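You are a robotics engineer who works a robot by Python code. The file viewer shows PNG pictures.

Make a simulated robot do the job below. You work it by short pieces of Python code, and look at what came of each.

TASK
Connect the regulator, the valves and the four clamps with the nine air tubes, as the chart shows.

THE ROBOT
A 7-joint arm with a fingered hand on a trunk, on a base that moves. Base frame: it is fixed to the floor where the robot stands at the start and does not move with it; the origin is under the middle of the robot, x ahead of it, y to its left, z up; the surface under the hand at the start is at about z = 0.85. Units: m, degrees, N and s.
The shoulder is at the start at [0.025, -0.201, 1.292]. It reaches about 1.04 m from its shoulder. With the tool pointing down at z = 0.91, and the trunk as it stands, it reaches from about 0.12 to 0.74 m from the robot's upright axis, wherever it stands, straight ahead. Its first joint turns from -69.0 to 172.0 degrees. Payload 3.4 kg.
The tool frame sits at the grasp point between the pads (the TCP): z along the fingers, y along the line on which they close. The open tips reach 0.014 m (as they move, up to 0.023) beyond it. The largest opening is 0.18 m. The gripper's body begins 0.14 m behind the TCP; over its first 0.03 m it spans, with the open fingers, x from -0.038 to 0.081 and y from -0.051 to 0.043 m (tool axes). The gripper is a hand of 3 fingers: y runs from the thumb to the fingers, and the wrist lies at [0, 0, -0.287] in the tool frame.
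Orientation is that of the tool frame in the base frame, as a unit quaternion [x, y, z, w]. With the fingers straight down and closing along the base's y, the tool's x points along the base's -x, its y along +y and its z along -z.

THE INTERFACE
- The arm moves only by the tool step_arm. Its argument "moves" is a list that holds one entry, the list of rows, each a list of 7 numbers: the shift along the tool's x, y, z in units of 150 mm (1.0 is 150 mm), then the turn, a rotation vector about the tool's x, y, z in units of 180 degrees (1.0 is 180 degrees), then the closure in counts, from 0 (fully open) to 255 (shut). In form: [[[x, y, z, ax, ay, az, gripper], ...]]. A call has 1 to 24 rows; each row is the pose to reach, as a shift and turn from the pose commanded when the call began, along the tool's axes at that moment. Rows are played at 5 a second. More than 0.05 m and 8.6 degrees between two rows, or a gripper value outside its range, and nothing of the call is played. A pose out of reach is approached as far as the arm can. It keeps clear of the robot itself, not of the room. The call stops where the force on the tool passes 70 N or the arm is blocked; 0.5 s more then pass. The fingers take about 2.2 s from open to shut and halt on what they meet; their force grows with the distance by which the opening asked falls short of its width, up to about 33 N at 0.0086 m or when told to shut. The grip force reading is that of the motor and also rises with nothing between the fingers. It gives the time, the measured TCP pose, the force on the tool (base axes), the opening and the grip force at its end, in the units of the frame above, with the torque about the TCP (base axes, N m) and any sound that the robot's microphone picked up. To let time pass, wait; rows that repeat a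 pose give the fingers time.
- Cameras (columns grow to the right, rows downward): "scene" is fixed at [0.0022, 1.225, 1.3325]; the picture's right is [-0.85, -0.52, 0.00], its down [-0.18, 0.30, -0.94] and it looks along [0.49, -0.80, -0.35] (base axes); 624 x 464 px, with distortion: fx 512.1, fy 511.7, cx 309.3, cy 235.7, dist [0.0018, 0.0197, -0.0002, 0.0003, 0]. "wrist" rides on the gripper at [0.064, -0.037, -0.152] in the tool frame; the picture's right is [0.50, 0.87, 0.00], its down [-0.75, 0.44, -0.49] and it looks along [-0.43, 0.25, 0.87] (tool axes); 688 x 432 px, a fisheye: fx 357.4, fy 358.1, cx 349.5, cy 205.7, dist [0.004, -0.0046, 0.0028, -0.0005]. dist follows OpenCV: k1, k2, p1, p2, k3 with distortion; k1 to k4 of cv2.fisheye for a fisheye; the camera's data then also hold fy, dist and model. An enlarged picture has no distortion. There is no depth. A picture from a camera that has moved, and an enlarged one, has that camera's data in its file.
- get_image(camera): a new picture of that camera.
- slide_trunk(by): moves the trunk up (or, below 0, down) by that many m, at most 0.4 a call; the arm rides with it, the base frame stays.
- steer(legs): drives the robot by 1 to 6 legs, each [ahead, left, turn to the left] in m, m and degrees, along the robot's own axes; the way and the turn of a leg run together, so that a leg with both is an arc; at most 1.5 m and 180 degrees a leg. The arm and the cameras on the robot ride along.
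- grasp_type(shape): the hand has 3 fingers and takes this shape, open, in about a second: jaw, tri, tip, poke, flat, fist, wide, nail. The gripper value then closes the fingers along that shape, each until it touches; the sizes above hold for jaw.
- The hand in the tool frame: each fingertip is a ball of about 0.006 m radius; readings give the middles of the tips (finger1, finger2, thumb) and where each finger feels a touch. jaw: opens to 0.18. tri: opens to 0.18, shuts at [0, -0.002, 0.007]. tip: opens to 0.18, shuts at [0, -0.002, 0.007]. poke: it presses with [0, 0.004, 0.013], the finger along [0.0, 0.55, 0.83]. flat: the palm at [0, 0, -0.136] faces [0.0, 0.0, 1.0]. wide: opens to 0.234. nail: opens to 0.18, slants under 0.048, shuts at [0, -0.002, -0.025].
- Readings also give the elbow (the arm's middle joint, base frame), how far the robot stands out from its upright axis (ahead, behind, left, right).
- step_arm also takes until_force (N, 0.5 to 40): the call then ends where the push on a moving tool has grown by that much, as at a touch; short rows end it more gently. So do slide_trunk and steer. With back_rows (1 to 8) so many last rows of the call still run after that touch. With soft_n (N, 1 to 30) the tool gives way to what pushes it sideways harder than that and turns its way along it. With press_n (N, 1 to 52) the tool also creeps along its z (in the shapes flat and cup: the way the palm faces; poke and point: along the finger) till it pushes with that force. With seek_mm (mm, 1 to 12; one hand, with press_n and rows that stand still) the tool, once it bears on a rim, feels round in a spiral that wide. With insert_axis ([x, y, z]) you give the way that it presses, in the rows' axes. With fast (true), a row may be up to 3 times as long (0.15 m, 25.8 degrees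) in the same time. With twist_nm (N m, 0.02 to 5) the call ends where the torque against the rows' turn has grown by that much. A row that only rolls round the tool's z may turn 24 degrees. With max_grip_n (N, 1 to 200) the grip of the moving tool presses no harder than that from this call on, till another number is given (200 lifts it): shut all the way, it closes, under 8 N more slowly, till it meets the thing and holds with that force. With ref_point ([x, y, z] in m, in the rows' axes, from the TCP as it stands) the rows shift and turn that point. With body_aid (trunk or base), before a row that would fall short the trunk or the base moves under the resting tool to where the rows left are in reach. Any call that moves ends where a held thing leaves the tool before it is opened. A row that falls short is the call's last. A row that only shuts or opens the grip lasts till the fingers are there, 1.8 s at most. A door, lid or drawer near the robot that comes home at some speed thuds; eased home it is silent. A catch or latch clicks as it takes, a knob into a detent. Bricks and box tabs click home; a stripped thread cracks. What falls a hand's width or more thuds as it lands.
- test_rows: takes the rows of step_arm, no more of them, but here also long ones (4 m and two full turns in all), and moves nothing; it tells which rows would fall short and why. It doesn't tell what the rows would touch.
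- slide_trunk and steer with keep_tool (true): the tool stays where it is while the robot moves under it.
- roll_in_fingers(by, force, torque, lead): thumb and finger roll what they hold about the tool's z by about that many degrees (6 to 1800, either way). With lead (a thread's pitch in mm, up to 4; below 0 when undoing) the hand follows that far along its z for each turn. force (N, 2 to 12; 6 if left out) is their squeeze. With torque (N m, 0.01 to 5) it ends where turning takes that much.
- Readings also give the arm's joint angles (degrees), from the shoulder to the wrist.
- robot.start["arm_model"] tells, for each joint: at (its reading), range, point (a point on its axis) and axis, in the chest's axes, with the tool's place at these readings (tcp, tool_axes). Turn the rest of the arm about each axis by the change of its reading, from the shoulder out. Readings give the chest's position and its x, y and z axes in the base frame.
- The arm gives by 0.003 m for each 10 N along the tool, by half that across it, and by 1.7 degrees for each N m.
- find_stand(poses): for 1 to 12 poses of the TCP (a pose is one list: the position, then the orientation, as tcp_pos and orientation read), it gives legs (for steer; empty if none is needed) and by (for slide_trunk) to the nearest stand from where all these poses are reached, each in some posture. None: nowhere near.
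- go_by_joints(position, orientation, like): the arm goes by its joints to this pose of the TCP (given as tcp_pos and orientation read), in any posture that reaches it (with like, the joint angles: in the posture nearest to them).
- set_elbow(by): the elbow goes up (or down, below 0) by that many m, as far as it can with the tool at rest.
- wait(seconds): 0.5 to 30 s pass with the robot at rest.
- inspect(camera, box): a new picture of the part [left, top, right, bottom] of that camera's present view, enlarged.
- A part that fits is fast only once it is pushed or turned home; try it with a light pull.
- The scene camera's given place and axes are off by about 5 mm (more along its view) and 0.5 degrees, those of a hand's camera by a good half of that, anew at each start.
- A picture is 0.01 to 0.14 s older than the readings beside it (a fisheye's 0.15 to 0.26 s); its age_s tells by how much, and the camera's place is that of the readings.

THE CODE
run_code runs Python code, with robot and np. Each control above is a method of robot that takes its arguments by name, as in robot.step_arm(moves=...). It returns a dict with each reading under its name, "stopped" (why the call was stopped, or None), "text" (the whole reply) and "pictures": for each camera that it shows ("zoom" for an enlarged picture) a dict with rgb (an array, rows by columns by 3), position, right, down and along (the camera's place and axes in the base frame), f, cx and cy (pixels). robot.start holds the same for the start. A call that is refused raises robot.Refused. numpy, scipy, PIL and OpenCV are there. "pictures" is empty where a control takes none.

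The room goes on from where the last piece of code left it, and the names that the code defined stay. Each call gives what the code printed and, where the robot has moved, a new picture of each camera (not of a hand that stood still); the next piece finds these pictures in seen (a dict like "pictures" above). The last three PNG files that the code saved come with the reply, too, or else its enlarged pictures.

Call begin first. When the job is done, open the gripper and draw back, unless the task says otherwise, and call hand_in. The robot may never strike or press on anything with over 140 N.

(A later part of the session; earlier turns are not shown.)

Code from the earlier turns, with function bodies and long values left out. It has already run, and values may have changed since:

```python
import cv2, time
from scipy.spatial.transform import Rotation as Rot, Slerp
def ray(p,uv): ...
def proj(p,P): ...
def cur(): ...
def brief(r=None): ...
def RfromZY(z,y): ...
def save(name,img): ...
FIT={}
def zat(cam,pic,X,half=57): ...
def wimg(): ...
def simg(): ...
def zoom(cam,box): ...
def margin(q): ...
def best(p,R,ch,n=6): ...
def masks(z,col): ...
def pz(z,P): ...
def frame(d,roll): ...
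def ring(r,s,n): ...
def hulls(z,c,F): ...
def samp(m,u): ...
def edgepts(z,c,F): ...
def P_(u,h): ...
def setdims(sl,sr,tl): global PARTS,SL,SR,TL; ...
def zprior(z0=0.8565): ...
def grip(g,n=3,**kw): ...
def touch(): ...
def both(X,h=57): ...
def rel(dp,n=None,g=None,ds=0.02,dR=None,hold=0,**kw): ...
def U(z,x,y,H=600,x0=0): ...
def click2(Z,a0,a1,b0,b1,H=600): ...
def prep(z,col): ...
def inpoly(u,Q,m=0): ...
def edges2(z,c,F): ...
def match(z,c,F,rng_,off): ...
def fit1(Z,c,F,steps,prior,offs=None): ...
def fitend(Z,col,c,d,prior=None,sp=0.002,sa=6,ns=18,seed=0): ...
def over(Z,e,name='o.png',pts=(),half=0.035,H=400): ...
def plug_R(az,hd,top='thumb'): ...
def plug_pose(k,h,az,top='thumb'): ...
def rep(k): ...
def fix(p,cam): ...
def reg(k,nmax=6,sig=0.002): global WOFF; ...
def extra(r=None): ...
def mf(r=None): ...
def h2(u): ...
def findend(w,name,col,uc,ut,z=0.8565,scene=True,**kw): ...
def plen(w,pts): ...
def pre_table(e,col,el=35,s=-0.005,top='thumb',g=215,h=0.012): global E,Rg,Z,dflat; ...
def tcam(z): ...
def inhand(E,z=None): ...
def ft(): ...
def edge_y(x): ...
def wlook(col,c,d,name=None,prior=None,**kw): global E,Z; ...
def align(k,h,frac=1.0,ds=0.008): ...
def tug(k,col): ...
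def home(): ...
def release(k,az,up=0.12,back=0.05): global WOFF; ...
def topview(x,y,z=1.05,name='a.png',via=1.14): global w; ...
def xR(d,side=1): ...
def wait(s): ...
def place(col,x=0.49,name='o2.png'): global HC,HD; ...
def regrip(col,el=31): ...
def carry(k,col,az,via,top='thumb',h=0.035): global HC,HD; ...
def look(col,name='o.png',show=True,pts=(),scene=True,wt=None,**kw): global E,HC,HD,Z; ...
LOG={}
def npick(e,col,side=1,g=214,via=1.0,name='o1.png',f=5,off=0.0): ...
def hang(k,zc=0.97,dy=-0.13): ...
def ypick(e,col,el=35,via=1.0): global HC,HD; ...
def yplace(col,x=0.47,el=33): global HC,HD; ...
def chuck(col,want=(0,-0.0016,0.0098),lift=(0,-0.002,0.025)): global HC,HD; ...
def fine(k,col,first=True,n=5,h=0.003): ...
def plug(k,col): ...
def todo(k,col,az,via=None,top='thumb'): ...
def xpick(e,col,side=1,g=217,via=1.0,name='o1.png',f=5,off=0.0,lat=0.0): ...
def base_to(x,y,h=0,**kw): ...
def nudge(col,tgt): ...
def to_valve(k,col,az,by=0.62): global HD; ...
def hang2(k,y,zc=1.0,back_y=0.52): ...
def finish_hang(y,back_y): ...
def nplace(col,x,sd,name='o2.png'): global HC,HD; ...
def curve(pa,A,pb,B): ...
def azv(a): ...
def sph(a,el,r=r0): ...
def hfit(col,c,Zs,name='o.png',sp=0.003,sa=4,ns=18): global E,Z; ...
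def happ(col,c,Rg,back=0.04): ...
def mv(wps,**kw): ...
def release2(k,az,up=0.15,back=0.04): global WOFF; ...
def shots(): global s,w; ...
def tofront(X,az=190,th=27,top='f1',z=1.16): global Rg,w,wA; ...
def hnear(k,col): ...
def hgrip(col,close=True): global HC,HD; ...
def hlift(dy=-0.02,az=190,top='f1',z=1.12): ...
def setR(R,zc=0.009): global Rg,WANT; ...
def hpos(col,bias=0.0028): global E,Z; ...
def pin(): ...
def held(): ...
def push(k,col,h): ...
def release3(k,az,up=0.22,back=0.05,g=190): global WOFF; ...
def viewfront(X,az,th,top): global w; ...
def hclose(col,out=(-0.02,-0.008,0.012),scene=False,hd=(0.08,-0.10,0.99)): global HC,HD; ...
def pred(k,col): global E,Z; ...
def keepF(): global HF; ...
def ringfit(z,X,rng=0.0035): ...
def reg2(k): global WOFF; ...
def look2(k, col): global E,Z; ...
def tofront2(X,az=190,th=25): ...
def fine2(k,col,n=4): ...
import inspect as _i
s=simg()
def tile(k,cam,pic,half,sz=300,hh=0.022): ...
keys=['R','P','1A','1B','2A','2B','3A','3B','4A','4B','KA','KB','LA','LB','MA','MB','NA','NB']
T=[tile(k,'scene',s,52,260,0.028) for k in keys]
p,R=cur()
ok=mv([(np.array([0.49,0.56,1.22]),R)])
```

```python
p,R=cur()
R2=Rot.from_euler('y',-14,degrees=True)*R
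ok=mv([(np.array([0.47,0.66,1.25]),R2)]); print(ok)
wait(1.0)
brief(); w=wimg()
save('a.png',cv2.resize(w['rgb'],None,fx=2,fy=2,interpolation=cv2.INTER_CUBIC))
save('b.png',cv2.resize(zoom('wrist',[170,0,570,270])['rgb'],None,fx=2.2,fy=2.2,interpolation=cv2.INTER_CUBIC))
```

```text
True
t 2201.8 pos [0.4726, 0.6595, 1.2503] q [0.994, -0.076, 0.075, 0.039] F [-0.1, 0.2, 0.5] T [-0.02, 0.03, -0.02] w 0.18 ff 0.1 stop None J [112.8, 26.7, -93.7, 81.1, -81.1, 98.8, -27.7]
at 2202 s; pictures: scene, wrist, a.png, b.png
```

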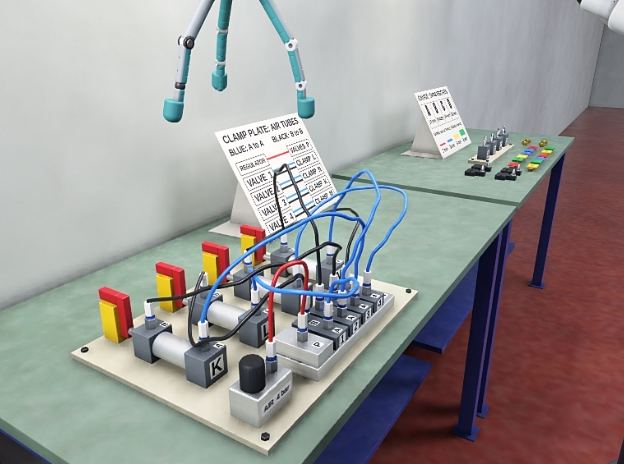

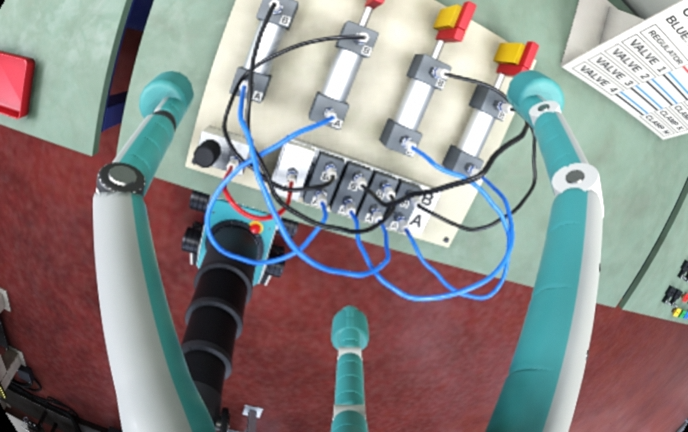

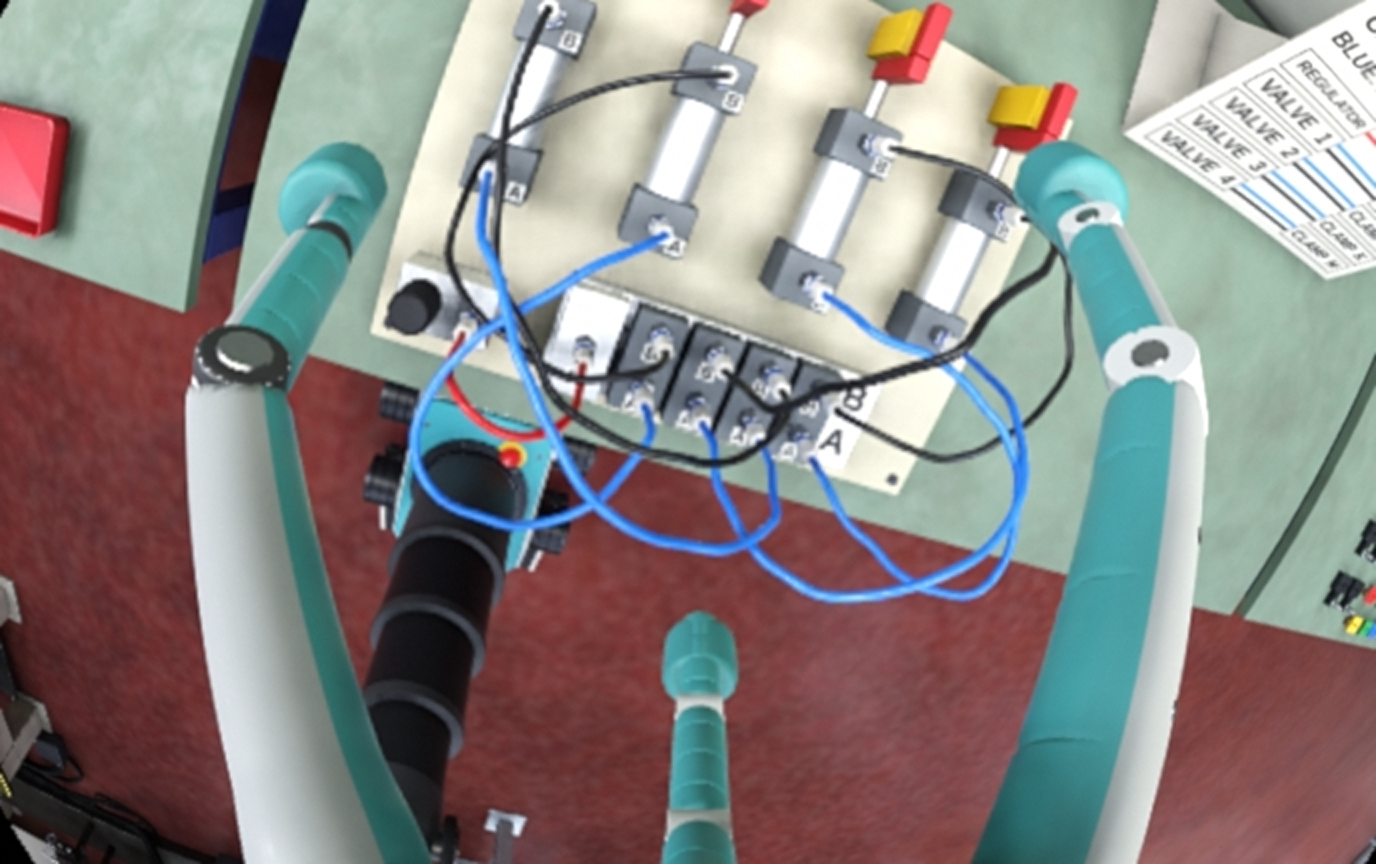

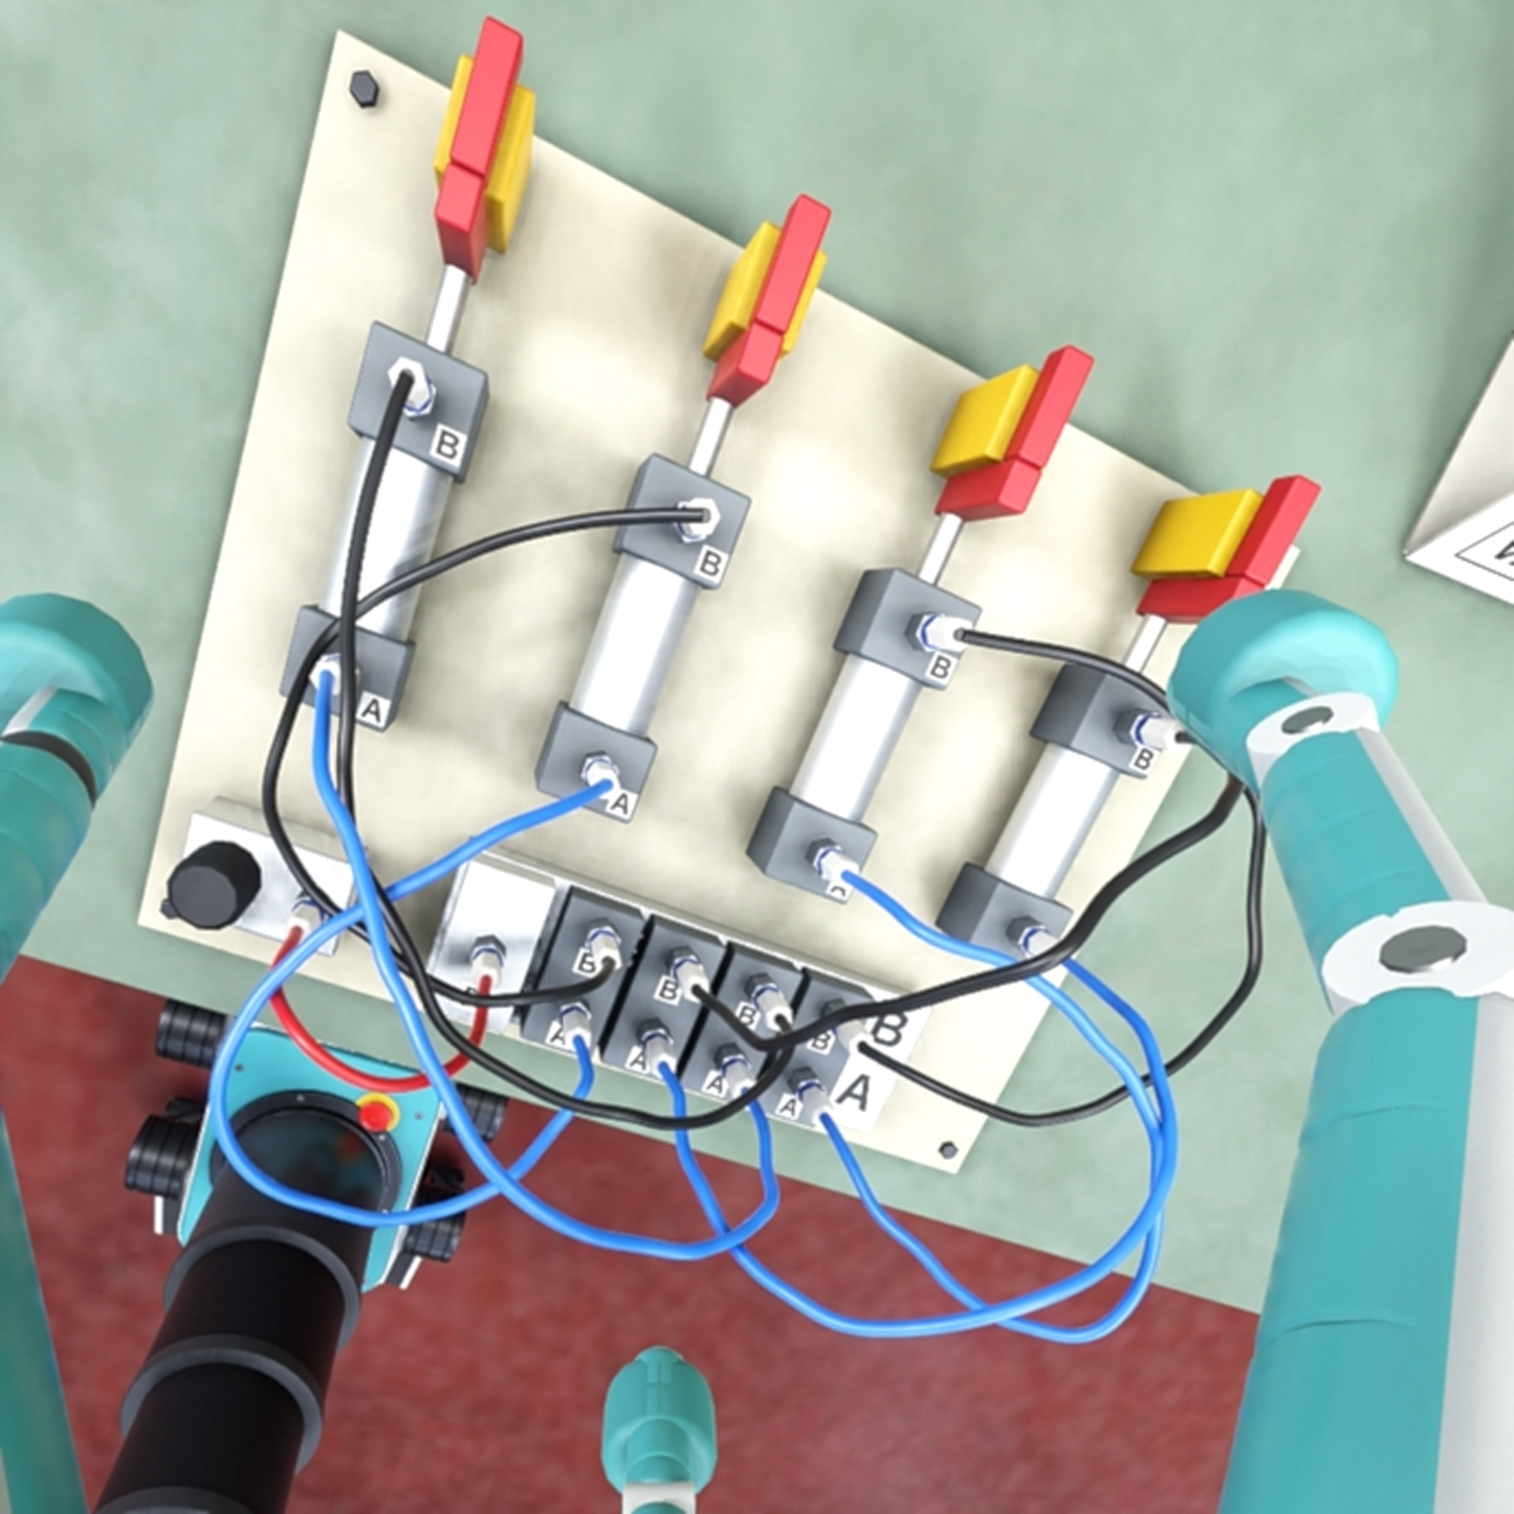

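```python
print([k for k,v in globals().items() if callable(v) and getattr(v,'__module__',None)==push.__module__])
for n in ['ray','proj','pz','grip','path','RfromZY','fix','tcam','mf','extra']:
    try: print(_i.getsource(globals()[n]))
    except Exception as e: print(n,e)
s=simg(); w=wimg()
Zs=zoom('scene',[130,240,270,344]); Zw=zoom('wrist',[220,0,400,120])
save('a.png',cv2.resize(Zs['rgb'],None,fx=2,fy=2,interpolation=cv2.INTER_CUBIC));save('b.png',cv2.resize(Zw['rgb'],None,fx=2,fy=2,interpolation=cv2.INTER_CUBIC))
```

```text
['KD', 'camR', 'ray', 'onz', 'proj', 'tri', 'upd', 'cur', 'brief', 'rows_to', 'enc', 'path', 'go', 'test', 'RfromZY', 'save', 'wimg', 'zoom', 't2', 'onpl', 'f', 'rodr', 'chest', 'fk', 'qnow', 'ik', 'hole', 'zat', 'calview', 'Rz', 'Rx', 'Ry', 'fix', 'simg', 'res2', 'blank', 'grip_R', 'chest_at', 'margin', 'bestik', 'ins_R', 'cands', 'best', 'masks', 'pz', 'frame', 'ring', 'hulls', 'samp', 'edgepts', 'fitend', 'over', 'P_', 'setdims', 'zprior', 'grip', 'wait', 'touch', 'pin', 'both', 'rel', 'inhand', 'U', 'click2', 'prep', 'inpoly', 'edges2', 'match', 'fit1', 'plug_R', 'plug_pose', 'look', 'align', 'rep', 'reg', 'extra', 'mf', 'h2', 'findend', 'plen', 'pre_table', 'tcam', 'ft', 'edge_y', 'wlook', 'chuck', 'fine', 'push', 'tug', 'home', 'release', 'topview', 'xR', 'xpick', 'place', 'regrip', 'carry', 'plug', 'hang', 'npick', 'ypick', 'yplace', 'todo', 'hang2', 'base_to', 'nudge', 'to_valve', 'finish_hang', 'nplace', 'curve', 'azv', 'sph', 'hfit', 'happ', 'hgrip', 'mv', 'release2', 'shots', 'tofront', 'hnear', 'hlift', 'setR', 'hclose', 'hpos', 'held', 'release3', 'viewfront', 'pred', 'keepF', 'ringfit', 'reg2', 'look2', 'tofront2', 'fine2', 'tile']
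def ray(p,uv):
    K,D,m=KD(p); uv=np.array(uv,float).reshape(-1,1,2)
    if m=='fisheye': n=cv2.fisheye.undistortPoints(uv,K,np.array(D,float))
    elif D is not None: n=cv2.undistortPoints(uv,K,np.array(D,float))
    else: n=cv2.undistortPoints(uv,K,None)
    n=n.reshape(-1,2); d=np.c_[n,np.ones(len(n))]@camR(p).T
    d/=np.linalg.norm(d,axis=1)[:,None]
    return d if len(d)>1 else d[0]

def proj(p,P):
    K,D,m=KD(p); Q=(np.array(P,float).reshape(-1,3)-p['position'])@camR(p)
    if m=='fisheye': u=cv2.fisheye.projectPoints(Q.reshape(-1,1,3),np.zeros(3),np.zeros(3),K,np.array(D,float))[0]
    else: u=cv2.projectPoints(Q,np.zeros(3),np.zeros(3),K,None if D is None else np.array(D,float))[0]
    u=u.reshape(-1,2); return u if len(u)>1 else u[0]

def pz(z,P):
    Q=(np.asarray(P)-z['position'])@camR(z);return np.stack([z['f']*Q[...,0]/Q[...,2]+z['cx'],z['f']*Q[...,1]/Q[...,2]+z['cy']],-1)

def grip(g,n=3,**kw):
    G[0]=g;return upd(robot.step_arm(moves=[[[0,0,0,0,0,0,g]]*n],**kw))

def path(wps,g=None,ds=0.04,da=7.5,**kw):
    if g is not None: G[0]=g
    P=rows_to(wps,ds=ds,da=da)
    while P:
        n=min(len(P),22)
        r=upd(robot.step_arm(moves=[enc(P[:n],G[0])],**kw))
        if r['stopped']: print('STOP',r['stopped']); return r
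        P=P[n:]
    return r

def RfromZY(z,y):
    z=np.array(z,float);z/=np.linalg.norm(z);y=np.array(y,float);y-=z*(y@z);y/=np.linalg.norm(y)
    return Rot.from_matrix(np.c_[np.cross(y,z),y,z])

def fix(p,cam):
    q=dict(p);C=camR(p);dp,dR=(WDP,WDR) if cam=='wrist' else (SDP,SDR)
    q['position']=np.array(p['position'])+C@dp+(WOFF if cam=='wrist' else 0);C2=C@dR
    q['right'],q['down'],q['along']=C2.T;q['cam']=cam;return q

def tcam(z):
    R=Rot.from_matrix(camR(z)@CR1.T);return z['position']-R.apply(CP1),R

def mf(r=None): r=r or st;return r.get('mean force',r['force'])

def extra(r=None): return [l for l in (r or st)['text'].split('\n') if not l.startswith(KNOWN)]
at 2202 s; pictures: a.png, b.png
```

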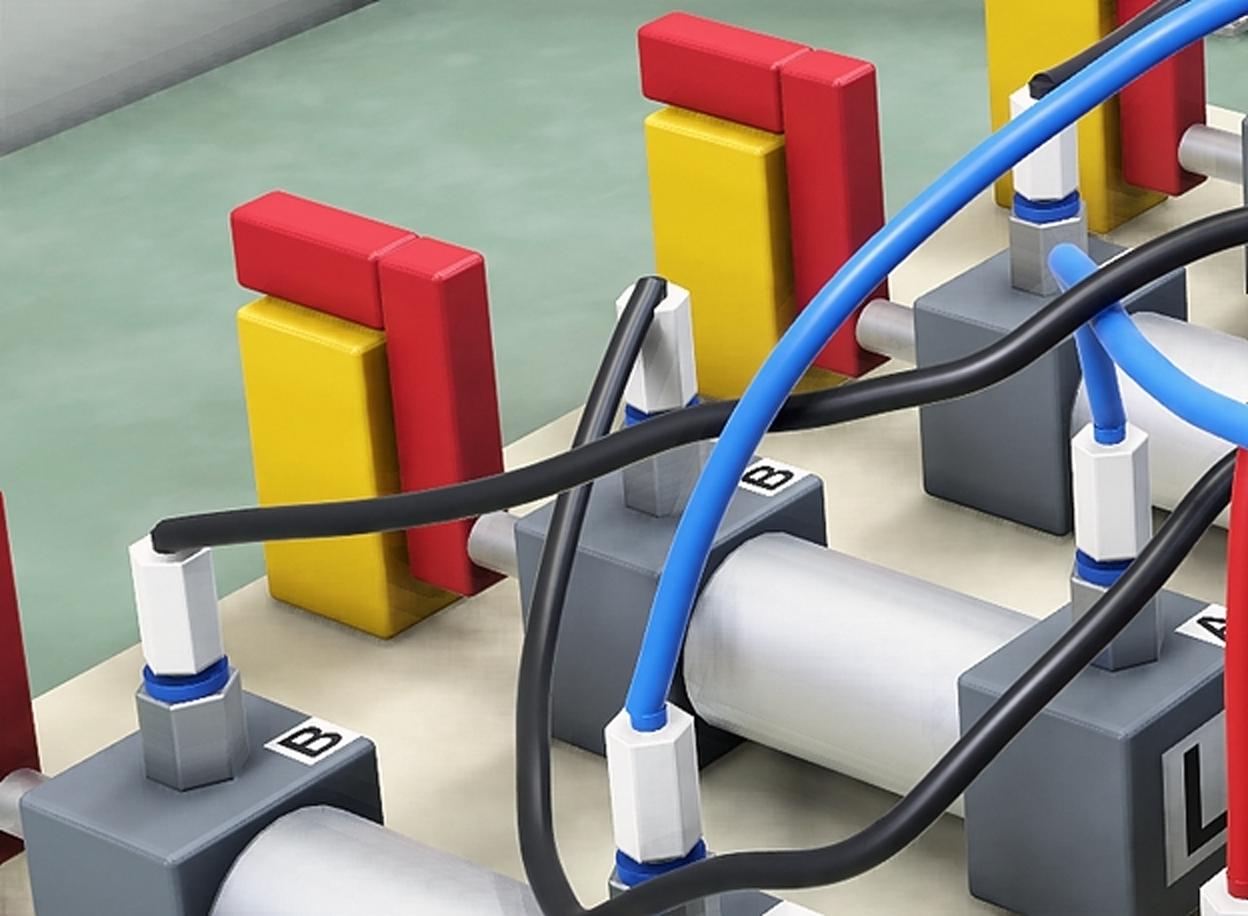

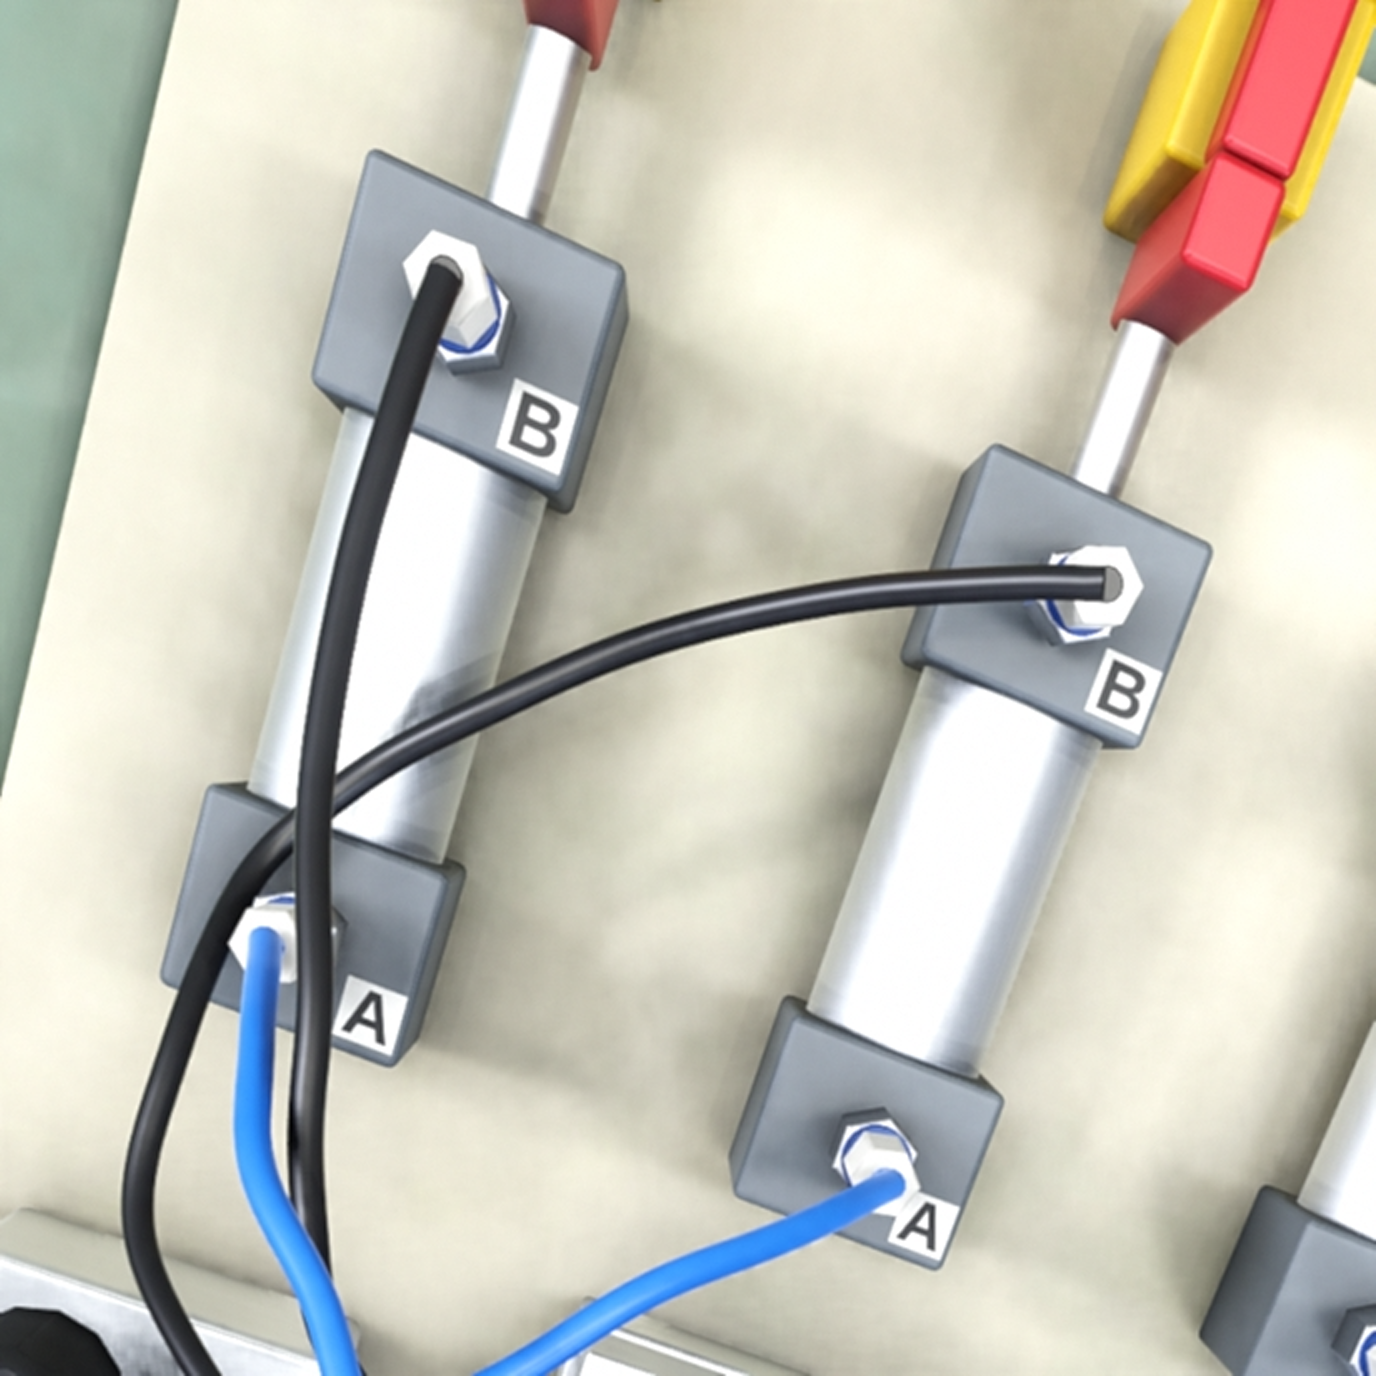

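```python
def curve3(Za,pa,Zb,pb,sc=2):
    pa=np.array(pa,float)/sc;pb=np.array(pb,float)/sc
    t=np.linspace(0,len(pb)-1,400);B=np.c_[np.interp(t,range(len(pb)),pb[:,0]),np.interp(t,range(len(pb)),pb[:,1])]
    rb=ray(Zb,B);out=[]
    for u in pa:
        ra=ray(Za,u);n=np.cross(ra,rb);n/=np.linalg.norm(n,axis=1)[:,None];d=np.abs(n@(Zb['position']-Za['position']));i=d.argmin()
        A=np.c_[ra,-rb[i]];x=np.linalg.lstsq(A,Zb['position']-Za['position'],rcond=None)[0]
        out.append(Za['position']+ra*x[0])
    return np.array(out)
C3=curve3(Zw,[(442,275),(395,420),(355,560),(325,720),(313,850),(313,1000),(310,1200)],Zs,[(160,536),(300,522),(450,505),(560,475),(650,435),(720,418),(850,405),(960,375),(1050,325),(1150,260),(1240,225)])
print(np.round(C3,4))
C1=curve3(Zw,[(1105,582),(900,588),(700,628),(500,705),(350,790),(250,885)],Zs,[(655,285),(620,350),(575,480),(545,600),(533,700),(538,820),(560,890),(585,915)])
print(np.round(C1,4))
```

```text
[[0.5769 0.7599 0.9569]
 [0.5534 0.7604 0.9652]
 [0.531  0.7602 0.9731]
 [0.5062 0.7576 0.9814]
 [0.4868 0.7534 0.9899]
 [0.4654 0.7464 1.001 ]
 [0.4355 0.7381 1.0095]]
[[0.5754 0.6401 0.955 ]
 [0.5625 0.673  0.9401]
 [0.5463 0.705  0.8649]
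 [0.5177 0.7368 0.906 ]
 [0.4935 0.7582 0.9186]
 [0.478  0.7615 0.9902]]
at 2202 s; pictures: none, as the robot has not moved
```

```python
R0=RfromZY([0,0,-1],[0,-1,0])
Pg=np.array([0.520,0.759,0.977])
grip(200,8)
ok=mv([(Pg+[0.005,0,0.22],R0),(Pg+[0.005,0,0.14],R0)]);print(ok)
if ok:
    r=rel([-0.005,0,-0.10],ds=0.015,until_force=2.5); wait(0.5); brief(); print(tcam(wimg())[0]); shots()
```

```text
True
t 2212.9 pos [0.5202, 0.7596, 1.0164] q [1.0, -0.001, -0.001, 0.001] F [-0.9, 0.0, 1.2] T [0.0, -0.03, 0.0] w 0.0385 ff 0.1 stop None J [91.2, 12.1, -97.9, 60.7, -85.7, 83.7, -41.7]
[0.5206 0.7605 1.0177]
at 2213 s; pictures: scene, wrist, a.png, b.png
```

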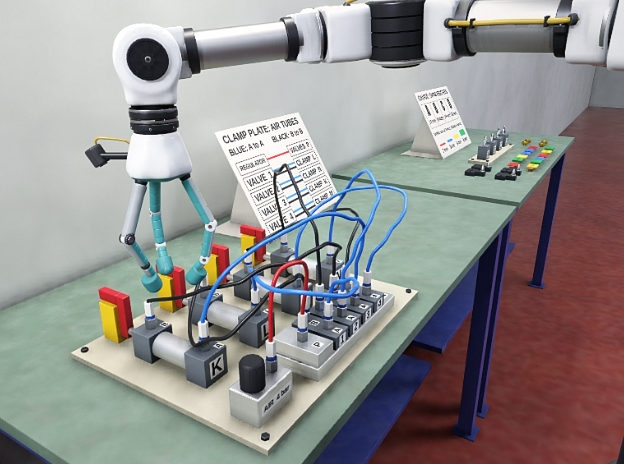

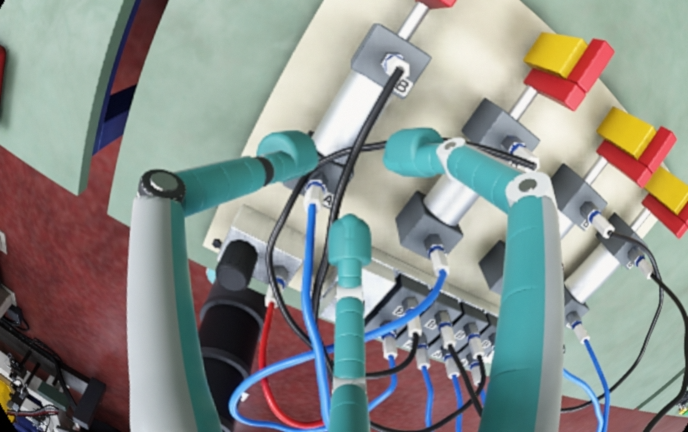

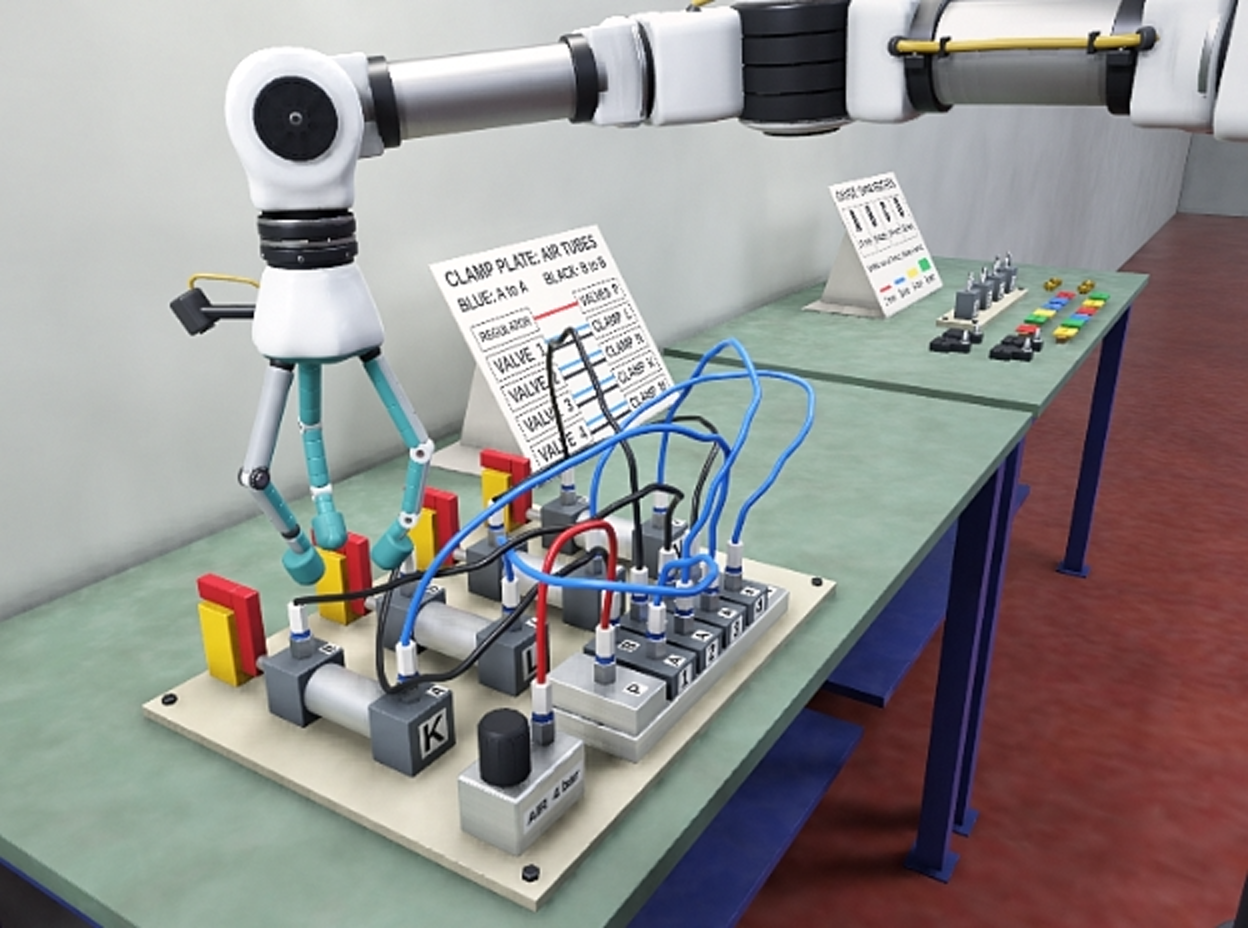

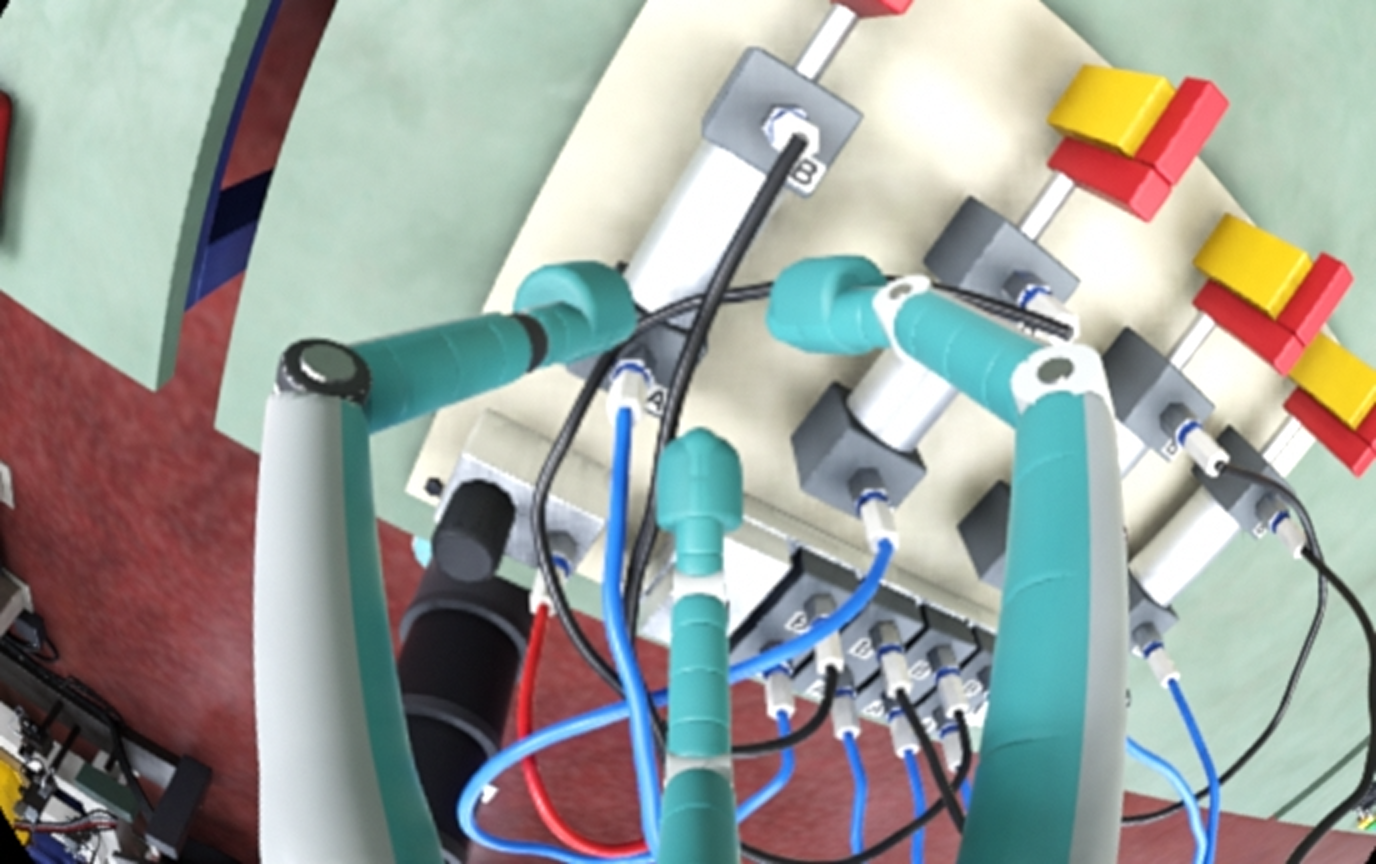

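```python
r=rel([0.002,-0.004,-0.042],ds=0.008,until_force=2.0)
grip(240,4); rel([0,0.003,0],n=1); grip(255,6,max_grip_n=6); brief(); print(touch())
def pair(X,h=80):
    w=wimg();s=simg()
    save('a.png',cv2.resize(zat('scene',s,X,h)['rgb'],None,fx=1.8,fy=1.8,interpolation=cv2.INTER_CUBIC))
    save('b.png',cv2.resize(zat('wrist',w,X,130)['rgb'],None,fx=1.4,fy=1.4,interpolation=cv2.INTER_CUBIC))
pair(Pg)
```

```text
t 2218.7 pos [0.5215, 0.7584, 0.9748] q [1.0, -0.001, 0.0, 0.001] F [0.2, 1.1, 0.6] T [0.0, -0.02, 0.02] w 0.0002 ff 5.9 stop None J [89.9, 11.4, -101.6, 59.4, -84.7, 79.7, -42.5]
['mean force: [-0.53, -0.08, 0.15]', 'fingertips: [[0.009, 0.0061, 0.0082], [-0.0052, 0.0035, 0.0081], [-0.0002, -0.0057, 0.0085]]']
at 2219 s; pictures: scene, wrist, a.png, b.png
```

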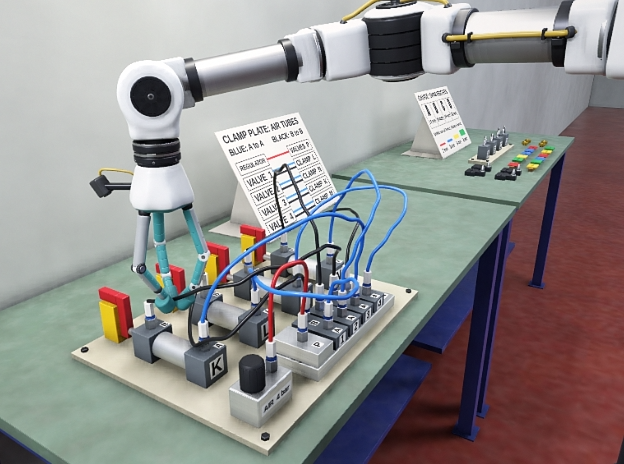

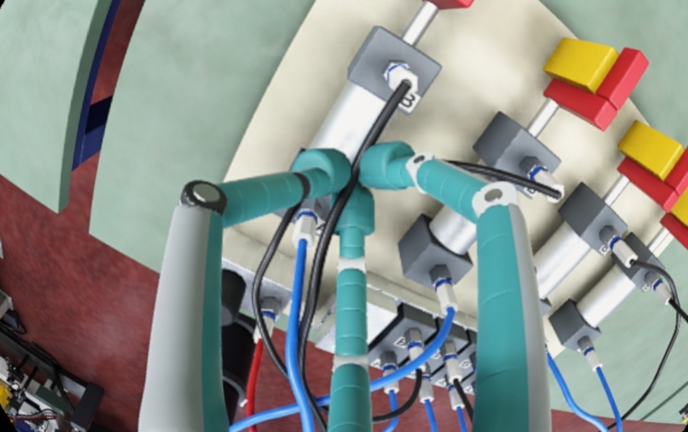

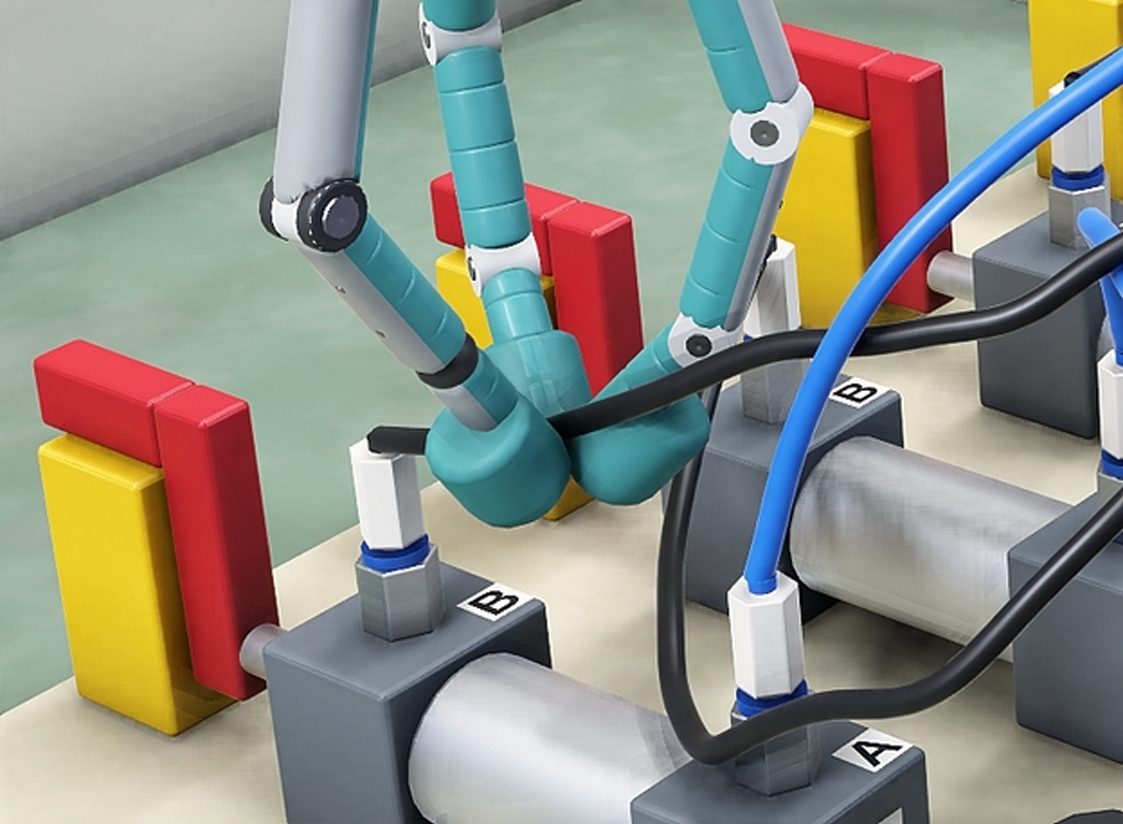

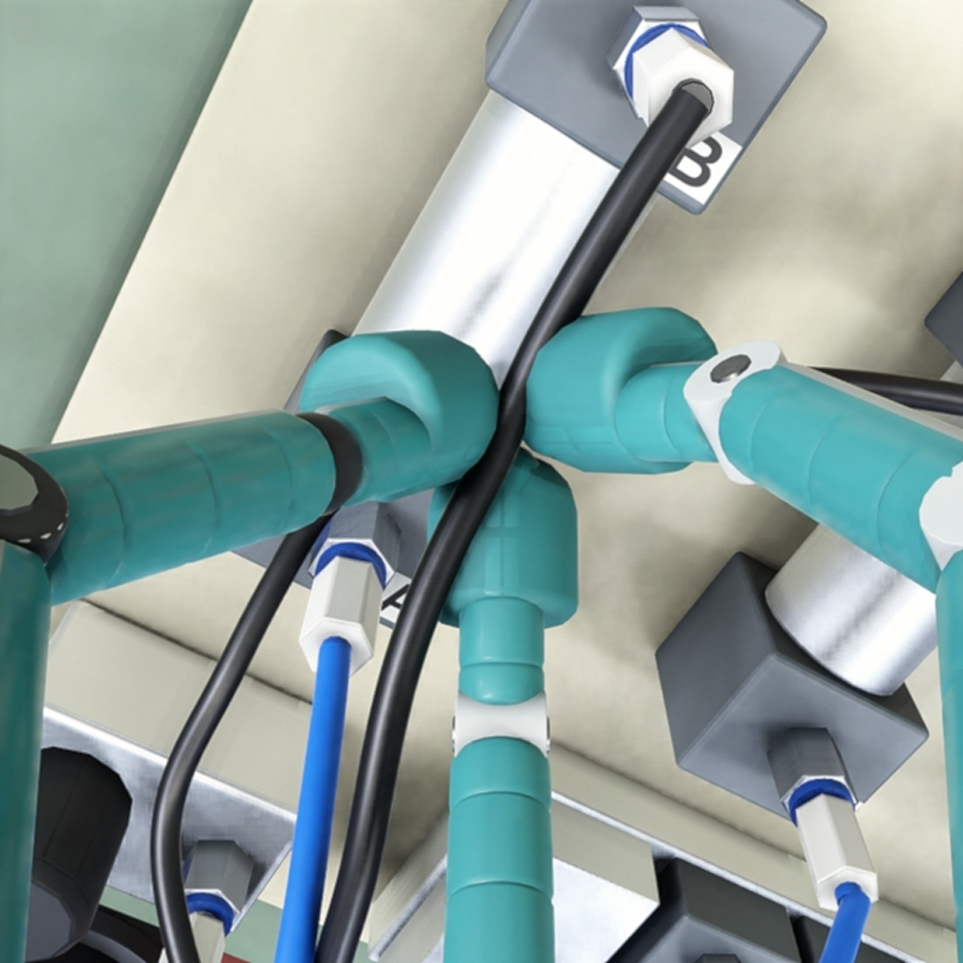

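```python
H=np.array([0.5775,0.759,0.957])
def arc(H,e,angs,rad,lim=2.0):
    e=np.array(e,float)
    for a,rr in zip(angs,np.broadcast_to(rad,len(angs))):
        t=H+rr*(e*np.cos(np.radians(a))+np.array([0,0,np.sin(np.radians(a))]))
        r=rel(t-cur()[0],n=2,hold=2);print(a,mf(),extra())
        if r['stopped'] or np.linalg.norm(mf())>lim: print('limit');return False
    return True
arc(H,[-1,0,0],[26,34,42,50,58],0.058); pair(H+[-0.03,0,0.03])
```

```text
26 [-0.43, -0.11, 0.11] []
34 [-0.71, -0.03, 0.44] []
42 [0.47, -0.01, -1.14] []
50 [0.63, -0.12, -1.42] []
58 [1.13, 0.14, -2.63] []
limit
at 2223 s; pictures: scene, wrist, a.png, b.png
```

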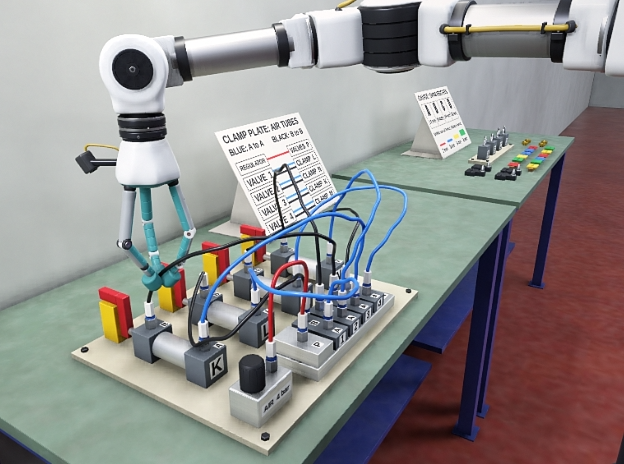

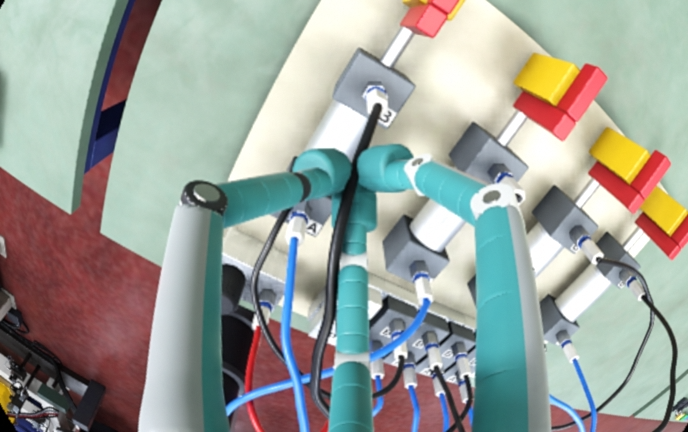

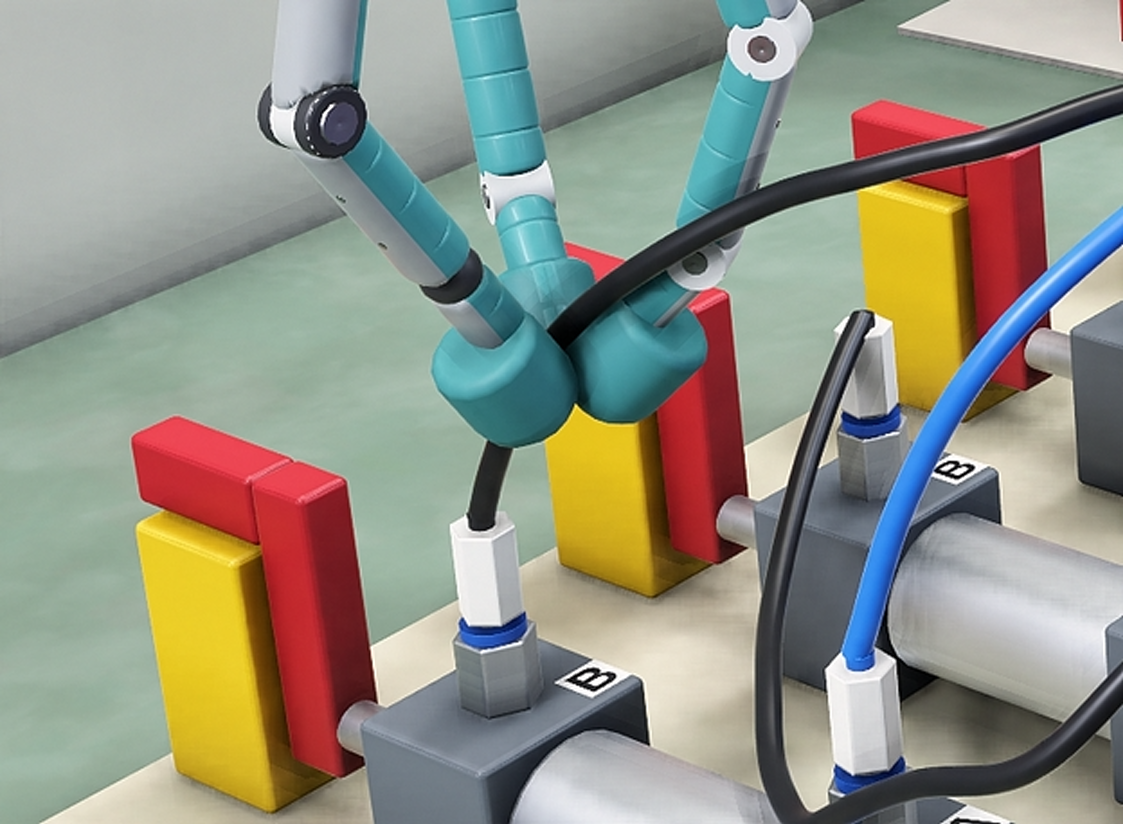

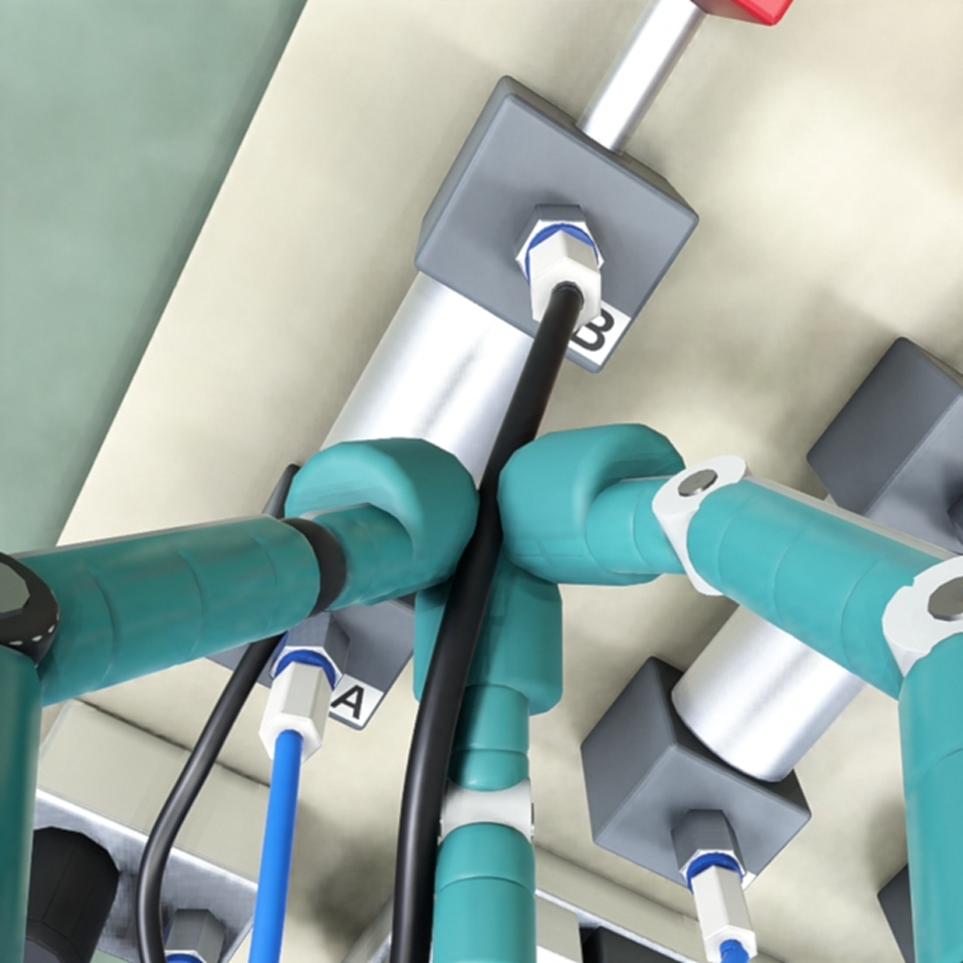

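```python
ok=arc(H,[-1,0,0],[62,69,76,83],0.0555,lim=2.8)
wait(1.0); grip(200,6); wait(1.5); print(mf()); pair(H+[-0.03,0,0.03])
```

```text
62 [0.12, -0.64, -1.28] []
69 [-0.13, -0.14, -1.3] []
76 [-0.36, -0.21, -0.78] []
83 [-0.28, 0.28, -2.79] []
limit
[0.2, -0.08, -0.14]
at 2232 s; pictures: scene, wrist, a.png, b.png
```

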